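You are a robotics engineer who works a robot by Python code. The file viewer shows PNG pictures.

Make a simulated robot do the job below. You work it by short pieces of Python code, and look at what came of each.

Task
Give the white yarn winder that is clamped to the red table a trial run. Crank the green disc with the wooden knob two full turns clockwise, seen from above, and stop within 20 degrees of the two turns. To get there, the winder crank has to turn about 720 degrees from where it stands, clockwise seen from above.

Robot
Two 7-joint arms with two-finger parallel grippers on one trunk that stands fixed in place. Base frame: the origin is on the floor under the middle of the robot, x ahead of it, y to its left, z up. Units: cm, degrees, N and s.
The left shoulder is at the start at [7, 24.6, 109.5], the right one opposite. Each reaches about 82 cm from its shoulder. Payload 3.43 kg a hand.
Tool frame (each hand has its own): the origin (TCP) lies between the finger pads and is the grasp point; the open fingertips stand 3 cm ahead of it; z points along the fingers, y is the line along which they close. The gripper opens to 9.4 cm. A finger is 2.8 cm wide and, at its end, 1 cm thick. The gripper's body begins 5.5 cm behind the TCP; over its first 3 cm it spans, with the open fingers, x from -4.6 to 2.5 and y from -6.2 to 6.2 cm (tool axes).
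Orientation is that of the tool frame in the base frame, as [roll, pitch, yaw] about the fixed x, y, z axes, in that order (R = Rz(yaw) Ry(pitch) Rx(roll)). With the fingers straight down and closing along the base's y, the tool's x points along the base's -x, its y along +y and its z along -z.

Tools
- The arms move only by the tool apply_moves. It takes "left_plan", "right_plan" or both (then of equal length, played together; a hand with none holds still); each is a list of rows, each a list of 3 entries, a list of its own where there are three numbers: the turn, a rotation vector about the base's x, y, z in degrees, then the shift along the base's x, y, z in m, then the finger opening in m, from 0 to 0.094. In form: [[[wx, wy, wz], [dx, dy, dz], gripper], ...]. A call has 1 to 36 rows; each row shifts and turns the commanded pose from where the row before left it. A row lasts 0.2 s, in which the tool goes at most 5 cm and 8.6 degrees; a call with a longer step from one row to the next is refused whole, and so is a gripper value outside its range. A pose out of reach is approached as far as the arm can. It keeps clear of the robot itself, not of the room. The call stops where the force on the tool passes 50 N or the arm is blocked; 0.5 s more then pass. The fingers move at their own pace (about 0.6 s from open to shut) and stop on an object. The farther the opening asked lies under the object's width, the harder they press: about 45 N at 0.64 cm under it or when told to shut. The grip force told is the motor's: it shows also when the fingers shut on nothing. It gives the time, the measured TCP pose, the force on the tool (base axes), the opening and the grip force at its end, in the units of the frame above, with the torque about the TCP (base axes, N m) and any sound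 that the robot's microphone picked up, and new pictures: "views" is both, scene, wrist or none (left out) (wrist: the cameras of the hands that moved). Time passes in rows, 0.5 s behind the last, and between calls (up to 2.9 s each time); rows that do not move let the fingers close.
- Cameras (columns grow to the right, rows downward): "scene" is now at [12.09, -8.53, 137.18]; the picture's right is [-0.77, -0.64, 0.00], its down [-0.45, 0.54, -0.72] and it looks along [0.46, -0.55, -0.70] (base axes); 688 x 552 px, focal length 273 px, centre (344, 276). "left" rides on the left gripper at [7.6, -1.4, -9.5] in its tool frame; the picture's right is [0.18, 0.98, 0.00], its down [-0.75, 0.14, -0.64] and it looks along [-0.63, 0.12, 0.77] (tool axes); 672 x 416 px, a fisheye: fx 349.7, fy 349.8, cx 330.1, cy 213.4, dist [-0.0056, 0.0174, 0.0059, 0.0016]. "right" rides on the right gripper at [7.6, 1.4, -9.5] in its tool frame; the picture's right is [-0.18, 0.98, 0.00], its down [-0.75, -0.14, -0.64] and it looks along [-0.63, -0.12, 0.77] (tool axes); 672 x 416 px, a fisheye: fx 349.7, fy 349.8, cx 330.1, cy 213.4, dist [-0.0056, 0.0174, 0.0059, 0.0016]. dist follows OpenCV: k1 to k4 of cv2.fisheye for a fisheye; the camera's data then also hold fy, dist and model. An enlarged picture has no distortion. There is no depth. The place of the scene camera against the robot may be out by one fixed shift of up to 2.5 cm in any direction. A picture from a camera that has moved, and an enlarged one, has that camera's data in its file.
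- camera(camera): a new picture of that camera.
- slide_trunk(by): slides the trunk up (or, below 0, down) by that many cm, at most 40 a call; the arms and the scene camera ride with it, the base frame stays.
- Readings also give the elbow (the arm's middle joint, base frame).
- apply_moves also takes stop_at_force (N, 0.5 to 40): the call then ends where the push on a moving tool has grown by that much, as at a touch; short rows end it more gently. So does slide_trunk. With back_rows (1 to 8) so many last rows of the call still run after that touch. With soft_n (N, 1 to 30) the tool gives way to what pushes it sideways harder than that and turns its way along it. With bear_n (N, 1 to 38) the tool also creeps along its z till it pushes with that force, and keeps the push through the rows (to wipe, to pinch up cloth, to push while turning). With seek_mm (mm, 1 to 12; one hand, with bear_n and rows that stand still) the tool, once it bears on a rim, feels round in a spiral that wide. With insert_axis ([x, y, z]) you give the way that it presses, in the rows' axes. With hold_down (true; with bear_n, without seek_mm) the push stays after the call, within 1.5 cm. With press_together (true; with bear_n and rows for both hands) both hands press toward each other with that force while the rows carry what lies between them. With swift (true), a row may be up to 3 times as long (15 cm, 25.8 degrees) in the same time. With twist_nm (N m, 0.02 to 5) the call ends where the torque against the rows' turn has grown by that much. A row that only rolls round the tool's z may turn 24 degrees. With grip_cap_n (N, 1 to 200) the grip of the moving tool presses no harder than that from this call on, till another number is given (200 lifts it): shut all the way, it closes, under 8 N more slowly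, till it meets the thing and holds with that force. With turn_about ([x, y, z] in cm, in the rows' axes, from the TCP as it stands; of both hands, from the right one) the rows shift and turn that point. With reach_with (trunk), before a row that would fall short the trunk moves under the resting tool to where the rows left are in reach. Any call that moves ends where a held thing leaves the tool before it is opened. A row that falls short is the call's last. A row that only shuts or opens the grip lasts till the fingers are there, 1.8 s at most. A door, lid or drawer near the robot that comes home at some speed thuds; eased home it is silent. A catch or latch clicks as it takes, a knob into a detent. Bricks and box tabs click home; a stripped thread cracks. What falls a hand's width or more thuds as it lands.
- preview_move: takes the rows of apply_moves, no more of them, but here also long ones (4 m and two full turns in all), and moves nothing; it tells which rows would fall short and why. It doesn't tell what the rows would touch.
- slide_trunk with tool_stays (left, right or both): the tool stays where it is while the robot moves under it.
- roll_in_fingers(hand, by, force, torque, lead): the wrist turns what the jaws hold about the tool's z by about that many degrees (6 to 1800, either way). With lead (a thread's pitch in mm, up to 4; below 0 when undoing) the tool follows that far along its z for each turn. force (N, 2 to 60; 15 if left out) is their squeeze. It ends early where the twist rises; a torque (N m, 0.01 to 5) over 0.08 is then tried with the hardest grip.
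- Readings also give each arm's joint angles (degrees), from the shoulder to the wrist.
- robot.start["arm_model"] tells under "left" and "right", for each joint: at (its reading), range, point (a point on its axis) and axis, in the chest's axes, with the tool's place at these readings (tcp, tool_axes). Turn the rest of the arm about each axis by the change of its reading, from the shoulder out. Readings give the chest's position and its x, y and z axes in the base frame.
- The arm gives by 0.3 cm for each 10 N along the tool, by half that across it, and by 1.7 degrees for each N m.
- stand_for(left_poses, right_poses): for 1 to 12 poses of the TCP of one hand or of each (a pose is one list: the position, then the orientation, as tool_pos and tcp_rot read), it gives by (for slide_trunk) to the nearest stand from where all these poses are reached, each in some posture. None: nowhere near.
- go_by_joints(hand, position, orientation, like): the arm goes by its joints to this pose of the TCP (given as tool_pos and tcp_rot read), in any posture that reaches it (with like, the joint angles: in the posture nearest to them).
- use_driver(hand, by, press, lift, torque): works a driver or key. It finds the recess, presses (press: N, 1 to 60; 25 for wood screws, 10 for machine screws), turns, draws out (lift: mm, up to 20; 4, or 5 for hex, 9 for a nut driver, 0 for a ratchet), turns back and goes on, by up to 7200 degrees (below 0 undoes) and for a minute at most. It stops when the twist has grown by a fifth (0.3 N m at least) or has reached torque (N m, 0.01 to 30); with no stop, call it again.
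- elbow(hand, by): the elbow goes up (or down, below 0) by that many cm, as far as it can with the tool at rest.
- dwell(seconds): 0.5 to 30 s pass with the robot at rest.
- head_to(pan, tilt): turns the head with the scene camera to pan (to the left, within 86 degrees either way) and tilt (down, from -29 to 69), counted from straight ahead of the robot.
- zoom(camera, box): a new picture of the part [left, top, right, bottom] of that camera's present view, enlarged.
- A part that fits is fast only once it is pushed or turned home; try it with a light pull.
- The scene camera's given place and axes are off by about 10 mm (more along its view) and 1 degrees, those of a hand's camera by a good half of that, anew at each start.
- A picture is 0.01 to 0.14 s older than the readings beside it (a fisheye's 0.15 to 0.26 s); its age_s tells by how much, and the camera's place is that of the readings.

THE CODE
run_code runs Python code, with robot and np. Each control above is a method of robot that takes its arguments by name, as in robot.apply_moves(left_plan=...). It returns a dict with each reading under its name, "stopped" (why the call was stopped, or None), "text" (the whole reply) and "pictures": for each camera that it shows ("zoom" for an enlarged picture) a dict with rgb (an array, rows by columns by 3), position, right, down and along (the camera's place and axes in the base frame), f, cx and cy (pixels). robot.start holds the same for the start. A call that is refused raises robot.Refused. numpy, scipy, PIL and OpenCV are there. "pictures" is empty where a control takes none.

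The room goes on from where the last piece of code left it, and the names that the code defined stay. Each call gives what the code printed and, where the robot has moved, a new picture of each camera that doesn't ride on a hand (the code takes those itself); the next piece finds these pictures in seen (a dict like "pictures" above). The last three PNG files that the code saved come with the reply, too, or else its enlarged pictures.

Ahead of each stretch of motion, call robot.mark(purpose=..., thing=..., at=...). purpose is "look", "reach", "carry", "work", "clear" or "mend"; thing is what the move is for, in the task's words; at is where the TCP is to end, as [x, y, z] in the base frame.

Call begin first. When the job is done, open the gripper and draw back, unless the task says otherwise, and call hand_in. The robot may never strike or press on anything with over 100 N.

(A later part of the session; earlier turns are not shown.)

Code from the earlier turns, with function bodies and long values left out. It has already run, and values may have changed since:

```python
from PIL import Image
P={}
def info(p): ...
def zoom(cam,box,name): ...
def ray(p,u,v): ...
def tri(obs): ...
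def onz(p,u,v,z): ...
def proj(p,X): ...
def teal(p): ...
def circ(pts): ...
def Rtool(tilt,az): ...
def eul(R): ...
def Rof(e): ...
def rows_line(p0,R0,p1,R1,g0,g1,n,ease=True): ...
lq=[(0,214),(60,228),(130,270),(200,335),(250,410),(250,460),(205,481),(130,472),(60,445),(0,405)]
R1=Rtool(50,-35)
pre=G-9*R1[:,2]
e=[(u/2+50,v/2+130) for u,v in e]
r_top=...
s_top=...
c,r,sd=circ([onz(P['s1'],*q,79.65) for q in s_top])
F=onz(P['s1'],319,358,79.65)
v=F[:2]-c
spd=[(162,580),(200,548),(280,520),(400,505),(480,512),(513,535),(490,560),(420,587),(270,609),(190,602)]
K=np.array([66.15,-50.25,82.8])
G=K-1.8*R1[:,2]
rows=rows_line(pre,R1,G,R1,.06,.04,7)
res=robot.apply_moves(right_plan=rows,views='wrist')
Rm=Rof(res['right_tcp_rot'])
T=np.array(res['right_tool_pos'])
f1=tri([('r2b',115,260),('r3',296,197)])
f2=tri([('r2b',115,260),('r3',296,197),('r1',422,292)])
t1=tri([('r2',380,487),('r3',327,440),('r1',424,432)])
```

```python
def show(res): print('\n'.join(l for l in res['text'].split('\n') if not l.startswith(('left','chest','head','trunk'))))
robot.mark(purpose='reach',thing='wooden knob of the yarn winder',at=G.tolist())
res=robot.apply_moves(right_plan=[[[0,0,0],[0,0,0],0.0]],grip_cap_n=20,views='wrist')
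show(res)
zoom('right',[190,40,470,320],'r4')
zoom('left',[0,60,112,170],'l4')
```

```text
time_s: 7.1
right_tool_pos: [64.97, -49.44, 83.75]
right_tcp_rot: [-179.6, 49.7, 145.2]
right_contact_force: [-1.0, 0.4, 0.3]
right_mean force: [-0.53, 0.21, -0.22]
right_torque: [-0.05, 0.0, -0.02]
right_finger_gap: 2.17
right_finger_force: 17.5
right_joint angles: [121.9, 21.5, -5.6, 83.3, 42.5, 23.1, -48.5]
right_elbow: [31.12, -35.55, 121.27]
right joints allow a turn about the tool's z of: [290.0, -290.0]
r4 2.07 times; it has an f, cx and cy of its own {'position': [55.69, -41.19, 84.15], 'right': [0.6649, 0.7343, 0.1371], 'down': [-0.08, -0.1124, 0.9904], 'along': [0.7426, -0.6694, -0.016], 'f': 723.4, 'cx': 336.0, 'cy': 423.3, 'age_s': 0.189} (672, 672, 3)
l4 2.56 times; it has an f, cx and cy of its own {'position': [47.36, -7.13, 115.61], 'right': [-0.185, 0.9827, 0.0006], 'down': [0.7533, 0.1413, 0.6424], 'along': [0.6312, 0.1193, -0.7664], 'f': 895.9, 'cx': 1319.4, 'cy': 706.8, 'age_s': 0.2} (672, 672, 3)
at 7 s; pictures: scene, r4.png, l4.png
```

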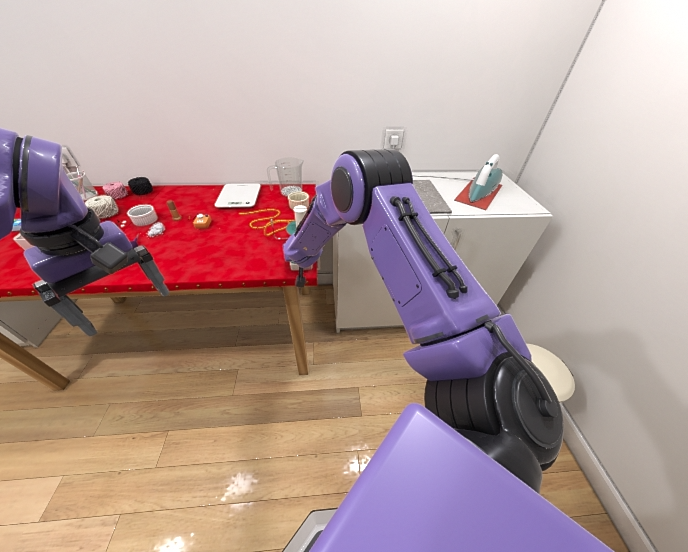

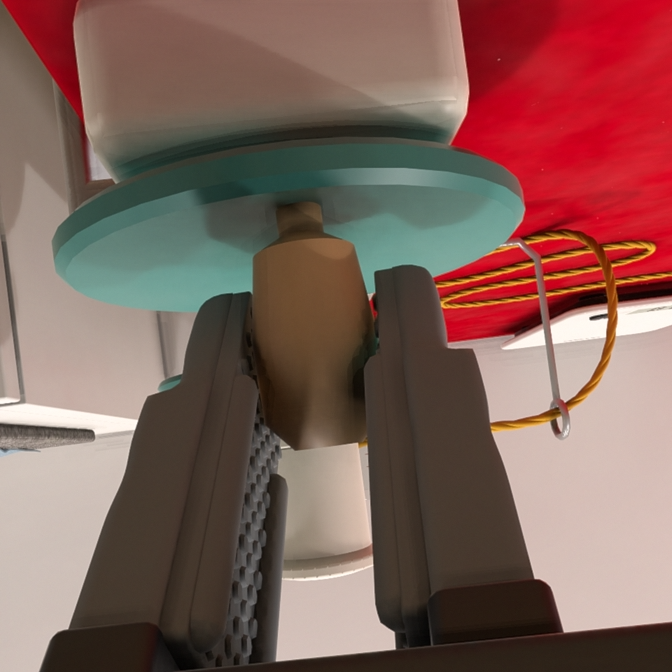

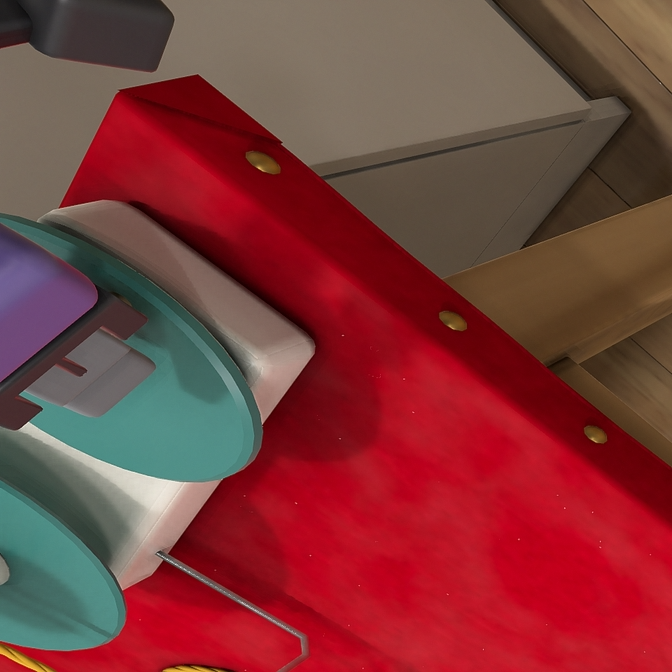

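```python
RAD=4.25; A0=134.2
def prof(n,k):
    v=np.ones(n)
    for i in range(k): v[i]=v[n-1-i]=np.sin(np.pi/2*(i+0.6)/(k+0.6))
    return np.r_[0,np.cumsum(v)]/v.sum()
def arc(a0,a1,n,k=2,r0=None,r1=None,shift=(0,0,0)):
    r0=r0 or RAD; r1=r1 or r0
    s=prof(n,k); a=np.radians(a0+(a1-a0)*s); r=r0+(r1-r0)*s
    pts=np.c_[r*np.cos(a),r*np.sin(a),0*a]+np.outer(np.clip(s*abs(a1-a0)/90,0,1),shift)
    return [[[0,0,0],((pts[i+1]-pts[i])/100).tolist(),0.0] for i in range(n)], pts[-1]-pts[0]
T0=np.array(res['right_tool_pos']); CT=T0-RAD*np.array([np.cos(np.radians(A0)),np.sin(np.radians(A0)),0]); print(CT)
rows,d=arc(A0,A0-90,10)
robot.mark(purpose='work',thing='green disc with the wooden knob (winder crank)',at=(T0+d).tolist())
res=robot.apply_moves(right_plan=rows,views='wrist')
show(res); print('expected',T0+d)
zoom('right',[150,20,470,340],'r5')
zoom('left',[0,60,112,170],'l5')
```

```text
[ 67.93295169 -52.48687008  83.75      ]
time_s: 9.7
right_tool_pos: [70.76, -49.64, 83.9]
right_tcp_rot: [-179.8, 49.8, 144.9]
right_contact_force: [-5.4, 1.5, -0.2]
right_torque: [-0.02, 0.07, -0.17]
right_finger_gap: 2.18
right_finger_force: 18.3
right_joint angles: [111.2, 15.0, -8.5, 64.0, 80.3, 14.1, -73.4]
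right_elbow: [33.84, -32.6, 116.86]
right joints allow a turn about the tool's z of: [280.0, -100.0]
expected [ 70.97982177 -49.5239184   83.75      ]
r5 1.73 times; it has an f, cx and cy of its own {'position': [61.61, -41.32, 84.22], 'right': [0.6641, 0.7347, 0.1385], 'down': [-0.0828, -0.1119, 0.9903], 'along': [0.743, -0.6692, -0.0135], 'f': 603.3, 'cx': 385.1, 'cy': 416.4, 'age_s': 0.19} (672, 672, 3)
l5 2.56 times; it has an f, cx and cy of its own {'position': [47.29, -7.11, 115.65], 'right': [-0.1848, 0.9827, 0.0001], 'down': [0.7528, 0.1415, 0.6429], 'along': [0.6318, 0.1189, -0.766], 'f': 895.9, 'cx': 1319.4, 'cy': 706.8, 'age_s': 0.2} (672, 672, 3)
at 10 s; pictures: scene, r5.png, l5.png
```

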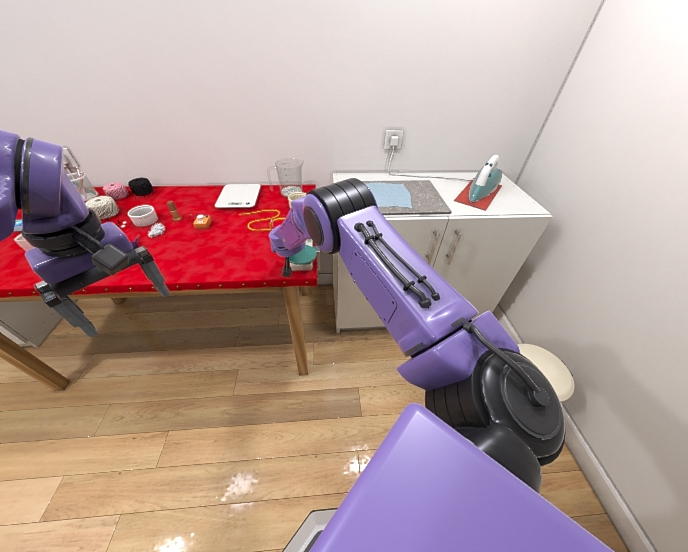

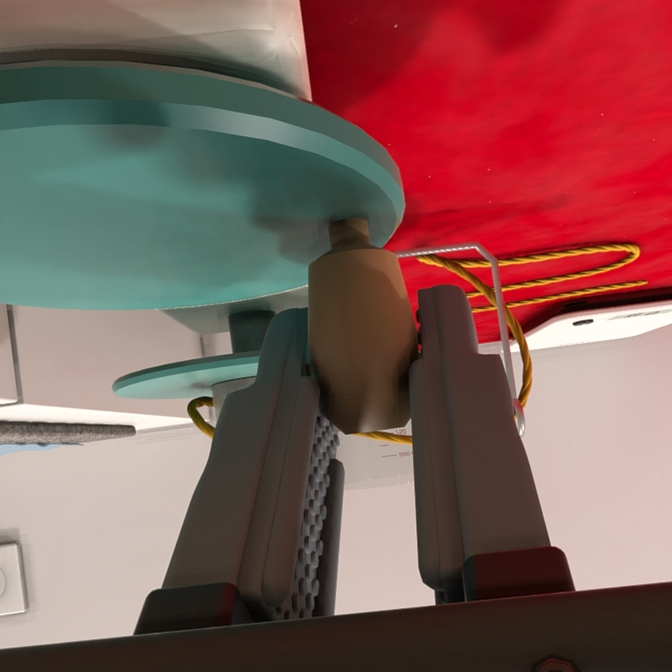

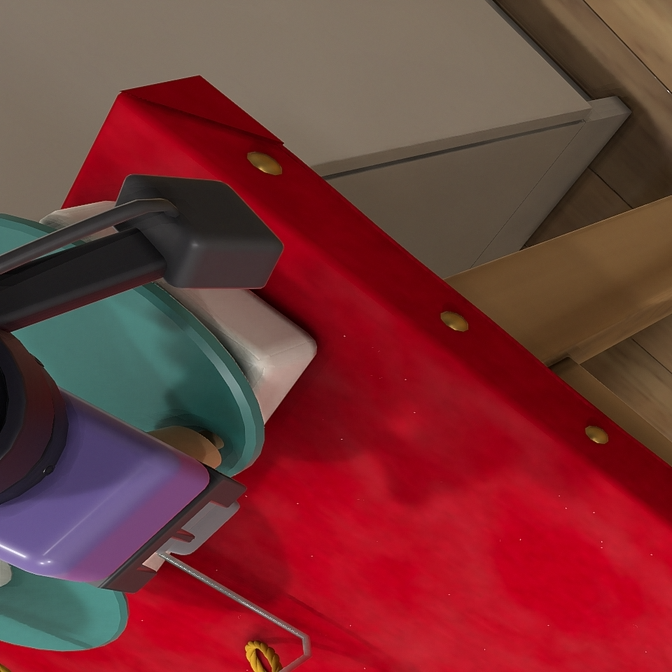

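```python
ZD=79.6
def foot(name,u,v,res):
    F=onz(P[name],u,v,ZD); Rm=Rof(res['right_tcp_rot']);T=np.array(res['right_tool_pos'])
    return F,T,F-T
fw=np.array([np.cos(np.radians(-35)),np.sin(np.radians(-35)),0]); lf=np.array([-fw[1],fw[0],0])
zoom('right',[290,95,340,145],'r5f')
F4=onz(P['r4'],299,208,ZD);F5=onz(P['r5'],349,226,ZD)
print(F4,F5,(F4-T0)@fw,(F4-T0)@lf,(F5-res['right_tool_pos'])@fw,(F5-res['right_tool_pos'])@lf)
Cd=np.array([68.9,-53.45]); 
for F in (F4,F5):
    v=F[:2]-Cd; print(np.linalg.norm(v),np.degrees(np.arctan2(v[1],v[0])))
cl,r,sd=circ([onz(P['l1'],*q,79.5) for q in lq]);print(cl,r)
for n,q in(('l1',(122,303)),('l5',(213,441))):
    v=onz(P[n],*q,79.6)[:2]-cl; print(n,np.linalg.norm(v),np.degrees(np.arctan2(v[1],v[0])))
zoom('right',[270,110,370,240],'r5k')
zoom('left',[5,115,45,150],'l5k')
```

```text
r5f 7.17 times; it has an f, cx and cy of its own {'position': [61.61, -41.32, 84.22], 'right': [0.6641, 0.7347, 0.1385], 'down': [-0.0828, -0.1119, 0.9903], 'along': [0.743, -0.6692, -0.0135], 'f': 2506.8, 'cx': 449.0, 'cy': 1027.5, 'age_s': 0.19} (672, 672, 3)
[ 66.17667392 -50.83337296  79.6       ] [ 71.68944325 -50.68713127  79.6       ] 1.7876553009556087 -0.44926458166923805 1.361965161350875 -0.3246529771540782
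3.7766707609653962 136.1446900710017
3.9261224173248825 44.725772554091996
[ 68.32535085 -53.04950628] 5.469403519792677
l1 3.985501797231368 130.8849550280179
l5 4.29126863600753 46.54324438545476
r5k 5.00 times; it has an f, cx and cy of its own {'position': [61.61, -41.32, 84.22], 'right': [0.6641, 0.7347, 0.1385], 'down': [-0.0828, -0.1119, 0.9903], 'along': [0.743, -0.6692, -0.0135], 'f': 1746.9, 'cx': 389.3, 'cy': 537.6, 'age_s': 0.19} (672, 672, 3)
l5k 6.60 times; it has an f, cx and cy of its own {'position': [47.29, -7.11, 115.65], 'right': [-0.1848, 0.9827, 0.0001], 'down': [0.7528, 0.1415, 0.6429], 'along': [0.6318, 0.1189, -0.766], 'f': 2306.9, 'cx': 3132.1, 'cy': 1083.6, 'age_s': 0.2} (672, 672, 3)
at 10 s; pictures: r5f.png, r5k.png, l5k.png
```

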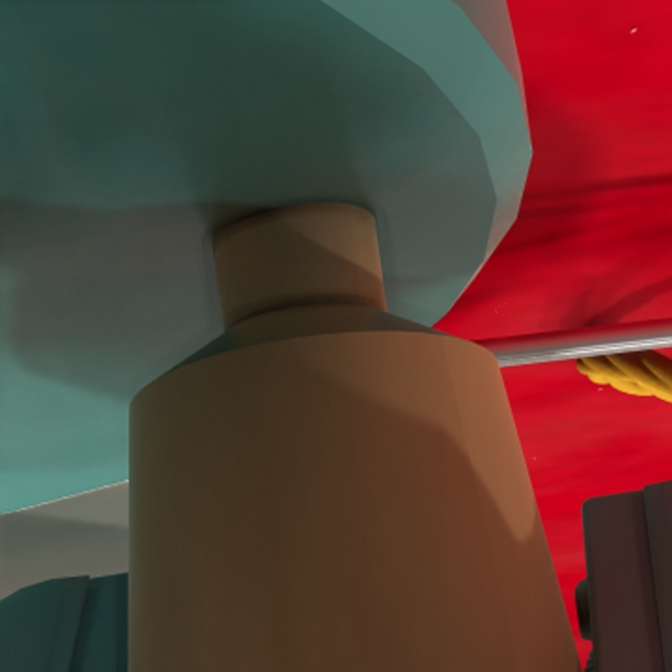

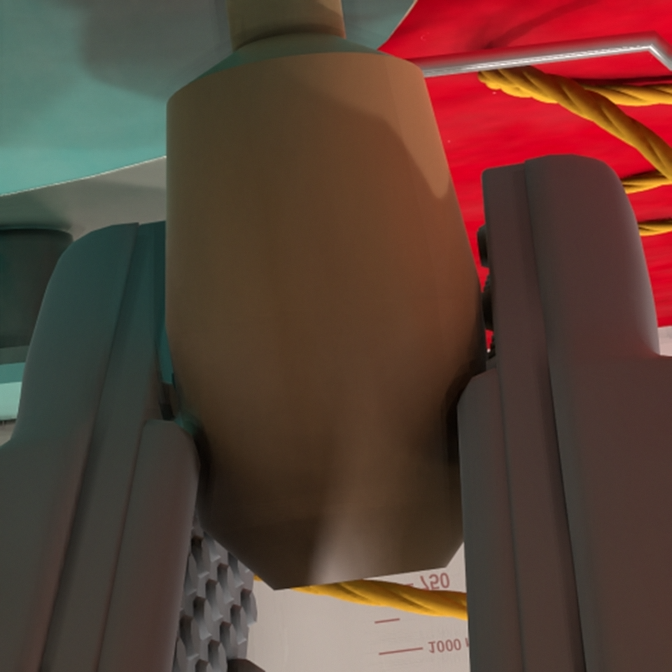

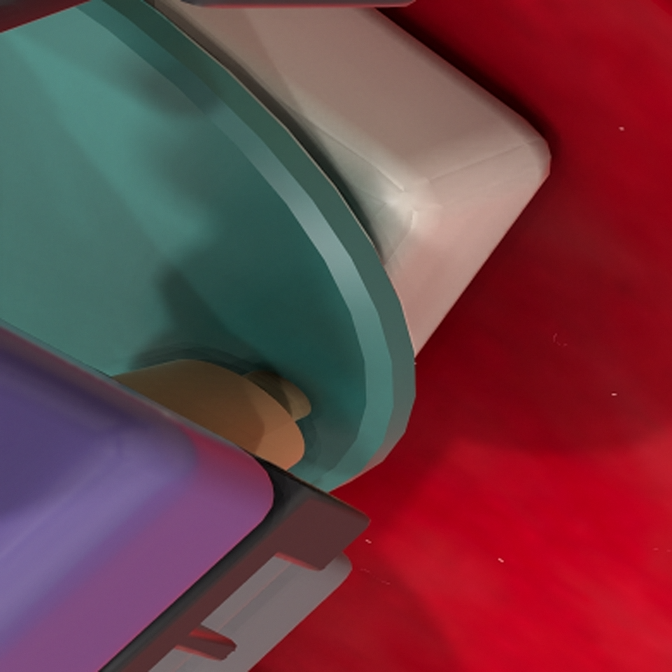

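```python
rows,d=arc(A0-90,A0-270,16)
tgt=CT+RAD*np.array([np.cos(np.radians(A0-270)),np.sin(np.radians(A0-270)),0])
robot.mark(purpose='work',thing='green disc with the wooden knob (winder crank)',at=tgt.tolist())
res=robot.apply_moves(right_plan=rows,views='wrist')
show(res); print('expected',tgt)
zoom('right',[190,20,510,340],'r6')
zoom('left',[0,60,112,170],'l6')
```

```text
time_s: 13.5
right_tool_pos: [65.28, -55.48, 84.17]
right_tcp_rot: [179.8, 50.4, 144.7]
right_contact_force: [8.1, 0.4, 3.1]
right_torque: [0.06, -0.21, -0.2]
right_finger_gap: 2.17
right_finger_force: 17.8
right_joint angles: [119.9, 31.3, -2.9, 75.4, 43.0, 19.3, -57.2]
right_elbow: [29.94, -39.78, 119.07]
right joints allow a turn about the tool's z of: [290.0, -330.0]
expected [ 64.8860816  -55.44982177  83.75      ]
r6 1.73 times; it has an f, cx and cy of its own {'position': [56.19, -47.29, 84.23], 'right': [0.661, 0.7364, 0.1438], 'down': [-0.0953, -0.1077, 0.9896], 'along': [0.7443, -0.6679, -0.001], 'f': 603.6, 'cx': 287.1, 'cy': 416.5, 'age_s': 0.174} (672, 672, 3)
l6 2.56 times; it has an f, cx and cy of its own {'position': [47.39, -7.17, 115.47], 'right': [-0.1859, 0.9826, 0.0], 'down': [0.7537, 0.1425, 0.6416], 'along': [0.6304, 0.1193, -0.7671], 'f': 895.9, 'cx': 1319.4, 'cy': 706.8, 'age_s': 0.184} (672, 672, 3)
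at 14 s; pictures: scene, r6.png, l6.png
```

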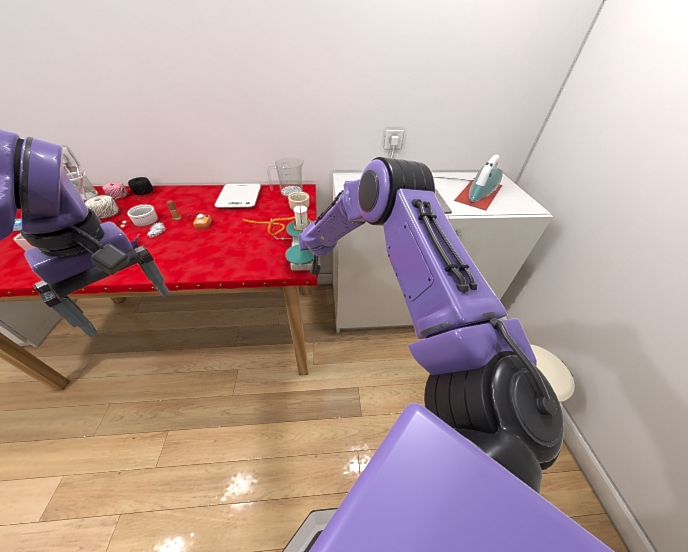

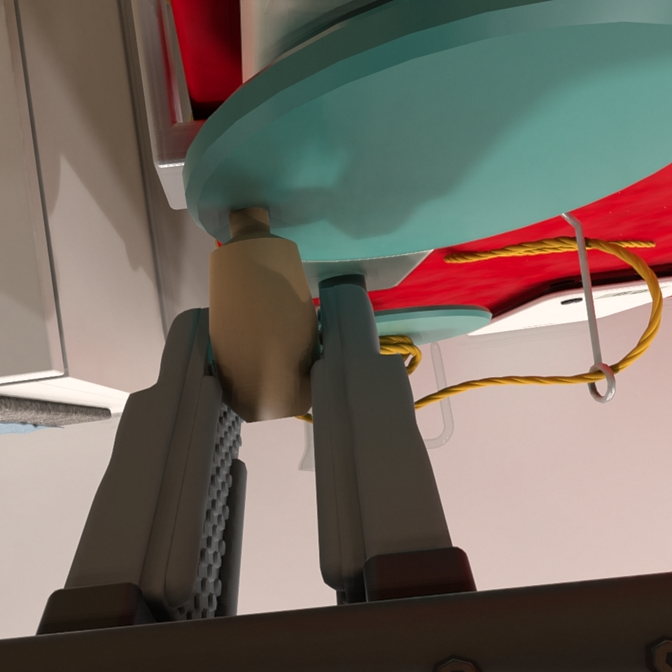

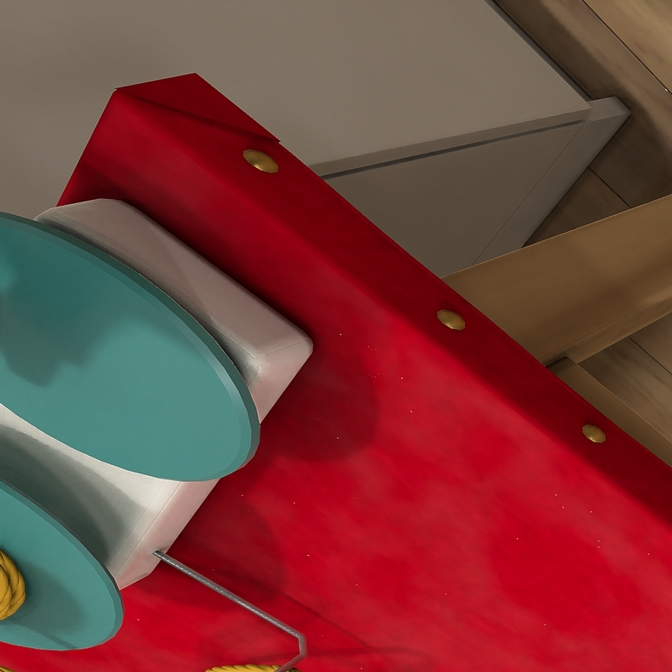

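```python
rows,d=arc(A0-270,A0-720,36,r0=4.25,r1=4.2)
robot.mark(purpose='work',thing='green disc with the wooden knob (winder crank)',at=T0.tolist())
res=robot.apply_moves(right_plan=rows,views='wrist')
show(res); print('expected',T0, res['stopped'])
zoom('right',[190,40,470,320],'r7')
zoom('left',[0,60,112,170],'l7')
```

```text
time_s: 21.5
right_tool_pos: [64.84, -49.48, 84.04]
right_tcp_rot: [-179.3, 49.4, 145.1]
right_contact_force: [-7.8, 1.8, 1.1]
right_torque: [-0.07, 0.23, -0.21]
right_finger_gap: 2.17
right_finger_force: 19.7
right_joint angles: [122.4, 29.7, 2.4, 83.3, 44.1, 29.5, -63.3]
right_elbow: [29.65, -38.86, 120.47]
right joints allow a turn about the tool's z of: [290.0, -290.0]
expected [ 64.97 -49.44  83.75] None
r7 2.07 times; it has an f, cx and cy of its own {'position': [55.7, -41.23, 84.4], 'right': [0.666, 0.7339, 0.1333], 'down': [-0.0765, -0.1105, 0.991], 'along': [0.742, -0.6701, -0.0174], 'f': 723.4, 'cx': 336.0, 'cy': 423.3, 'age_s': 0.192} (672, 672, 3)
l7 2.56 times; it has an f, cx and cy of its own {'position': [47.23, -7.1, 115.68], 'right': [-0.1852, 0.9827, 0.0013], 'down': [0.7527, 0.1411, 0.6431], 'along': [0.6318, 0.12, -0.7658], 'f': 895.9, 'cx': 1319.4, 'cy': 706.8, 'age_s': 0.202} (672, 672, 3)
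at 22 s; pictures: scene, r7.png, l7.png
```

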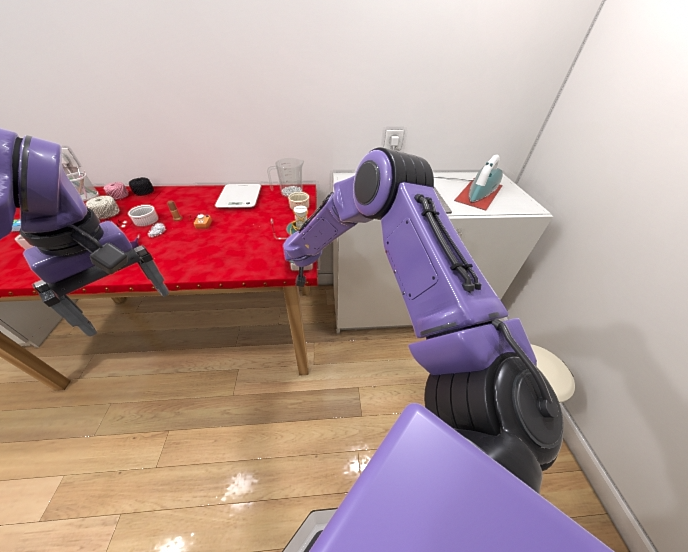

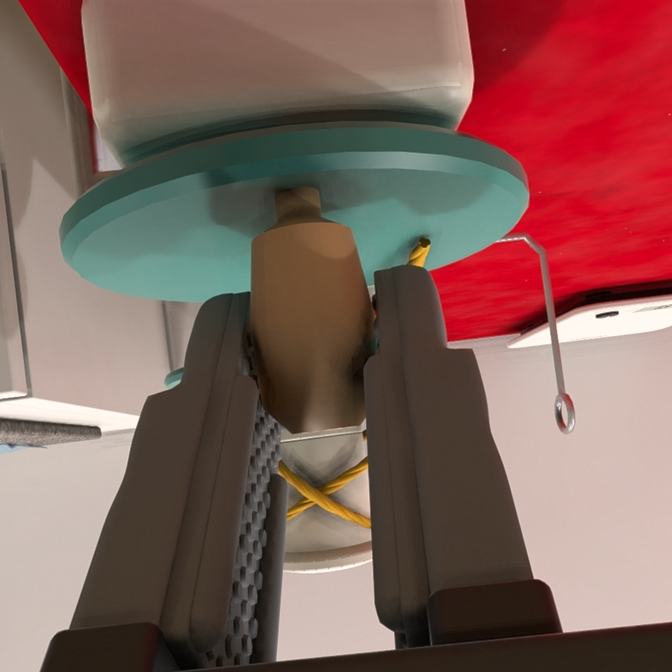

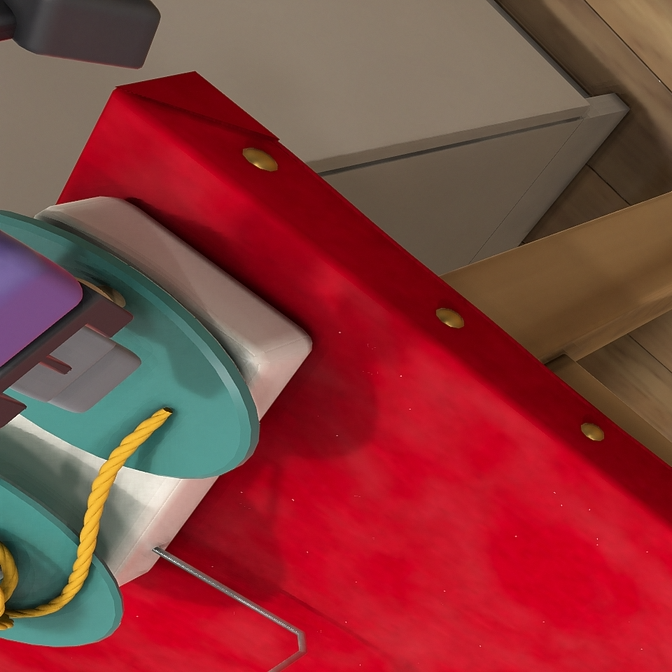

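```python
Tn=np.array(res['right_tool_pos']); back=Tn-13*R1[:,2]+np.array([0,0,2.0])
rows=[[[0,0,0],[0,0,0],0.042]]
mv=rows_line(Tn,R1,back,R1,.042,.042,8)
for i,r in enumerate(mv): r[2]=0.042 if i<3 else 0.094
rows+=mv
robot.mark(purpose='clear',thing='wooden knob of the yarn winder',at=back.tolist())
res=robot.apply_moves(right_plan=rows,grip_cap_n=200,views='wrist')
show(res)
Image.fromarray(res['pictures']['right']['rgb']).save('w8.png')
zoom('right',[235,0,405,170],'r8')
zoom('left',[0,60,112,170],'l8')
```

```text
time_s: 25.4
right_tool_pos: [56.87, -43.97, 94.23]
right_tcp_rot: [179.8, 49.8, 144.7]
right_contact_force: [0.4, -0.1, 1.1]
right_torque: [0.02, -0.03, -0.01]
right_finger_gap: 9.4
right_finger_force: 0.0
right_joint angles: [151.5, 25.4, -5.3, 112.8, 45.7, 36.6, -64.3]
right_elbow: [21.96, -37.24, 130.72]
right joints allow a turn about the tool's z of: [290.0, -220.0]
r8 3.23 times; it has an f, cx and cy of its own {'position': [47.56, -35.82, 94.59], 'right': [0.6624, 0.7355, 0.142], 'down': [-0.0846, -0.1149, 0.9897], 'along': [0.7443, -0.6676, -0.0139], 'f': 1130.9, 'cx': 375.8, 'cy': 812.8, 'age_s': 0.185} (672, 672, 3)
l8 2.56 times; it has an f, cx and cy of its own {'position': [47.34, -7.22, 115.5], 'right': [-0.1845, 0.9828, 0.0002], 'down': [0.7538, 0.1413, 0.6417], 'along': [0.6307, 0.1185, -0.767], 'f': 895.9, 'cx': 1319.4, 'cy': 706.8, 'age_s': 0.196} (672, 672, 3)
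at 25 s; pictures: scene, w8.png, r8.png, l8.png
```

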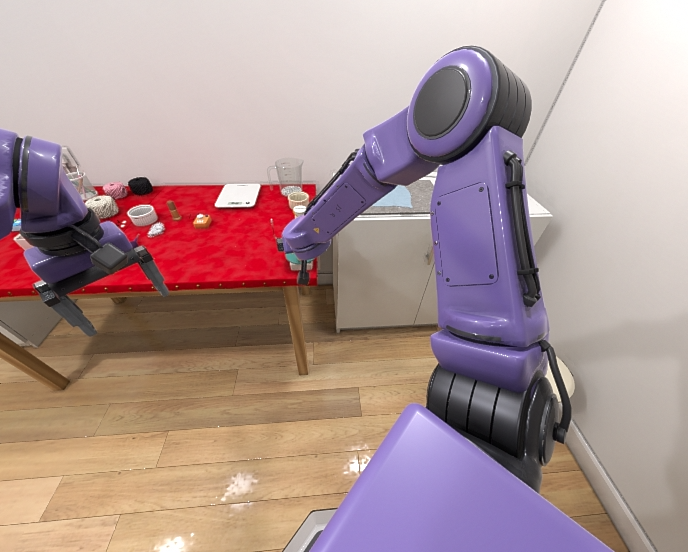

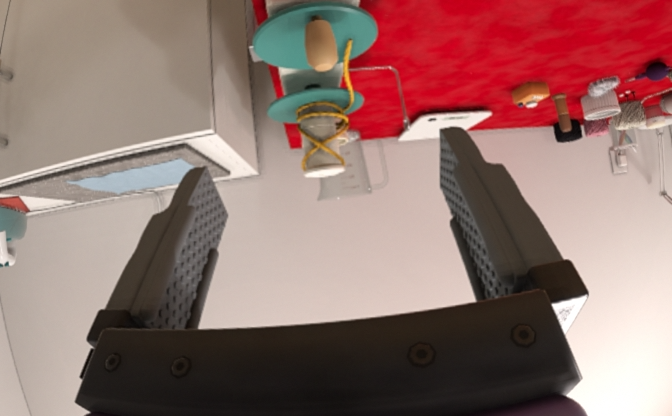

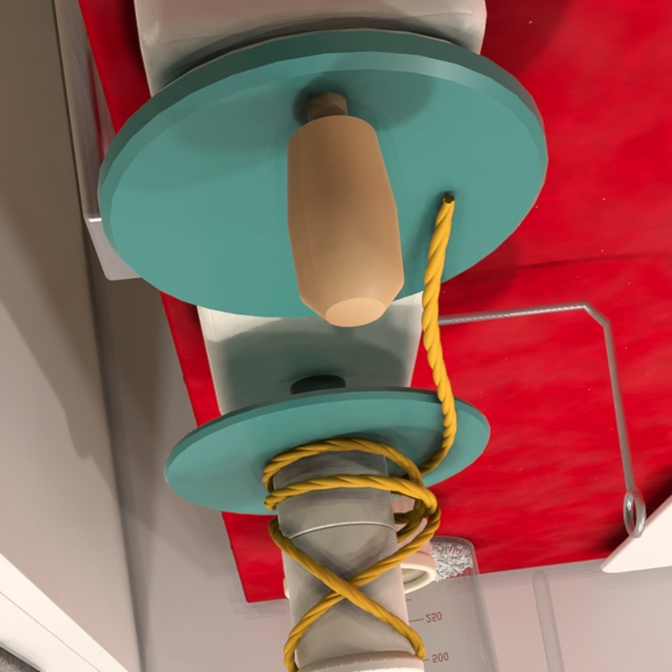

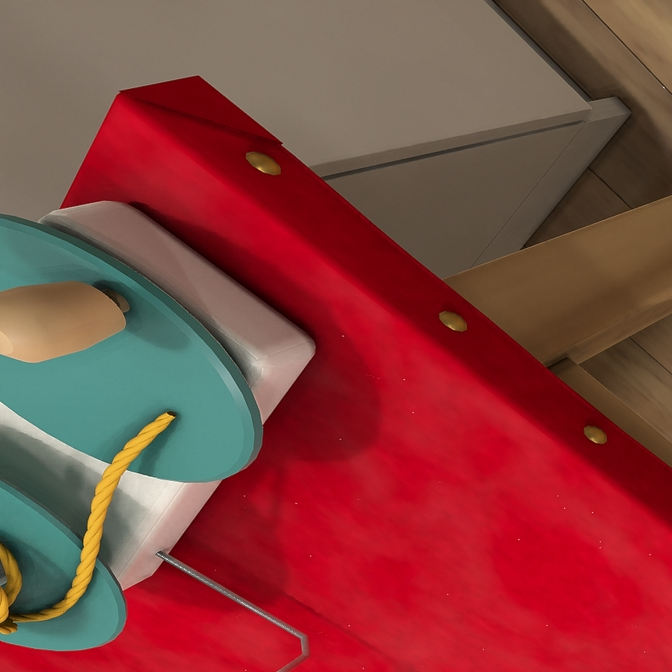

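```python
for n,q in(('l1',(122,303)),('l8',(120,302))):
    v=onz(P[n],*q,79.6)[:2]-cl; print(n,np.degrees(np.arctan2(v[1],v[0])))
t8=[(113,205),(130,165),(200,108),(290,78),(370,70),(450,80),(510,112),(537,160),(515,222),(460,270),(280,317),(200,305),(140,270)]
c,r,sd=circ([onz(P['r8'],*q,79.65) for q in t8]);v=onz(P['r8'],327,104,79.65)[:2]-c;print('r8',c,r,sd,np.degrees(np.arctan2(v[1],v[0])))
a=robot.start['pictures']['scene']['rgb'][140:300,40:340];b=robot.camera(camera='scene')['pictures']['scene']['rgb'][140:300,40:340]
Image.fromarray(np.vstack([a,b])).resize((900,960),Image.BICUBIC).save('cmp.png')
```

```text
l1 130.8849550280179
l8 132.41302784631242
r8 [ 68.46130595 -53.39060786] 5.14266878380036 0.045700601979520215 135.30302728603502
at 25 s; pictures: cmp.png
```

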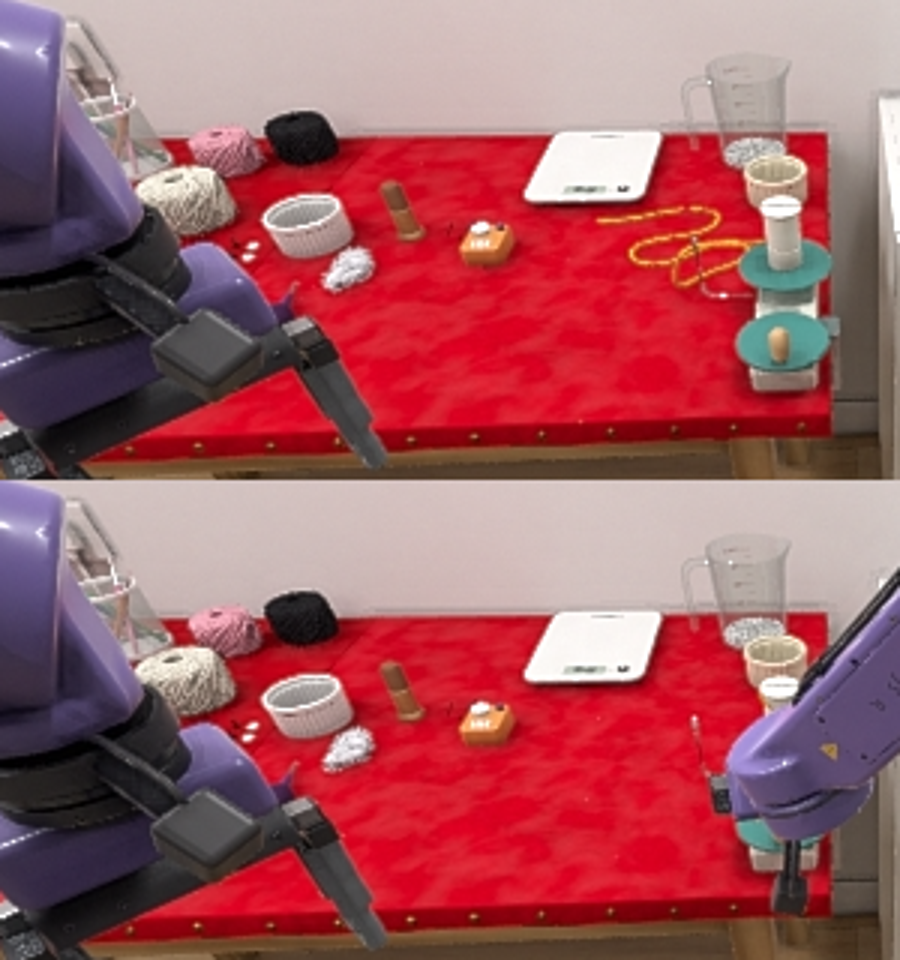

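Request:
hand_in()

```text
Handed in.
```

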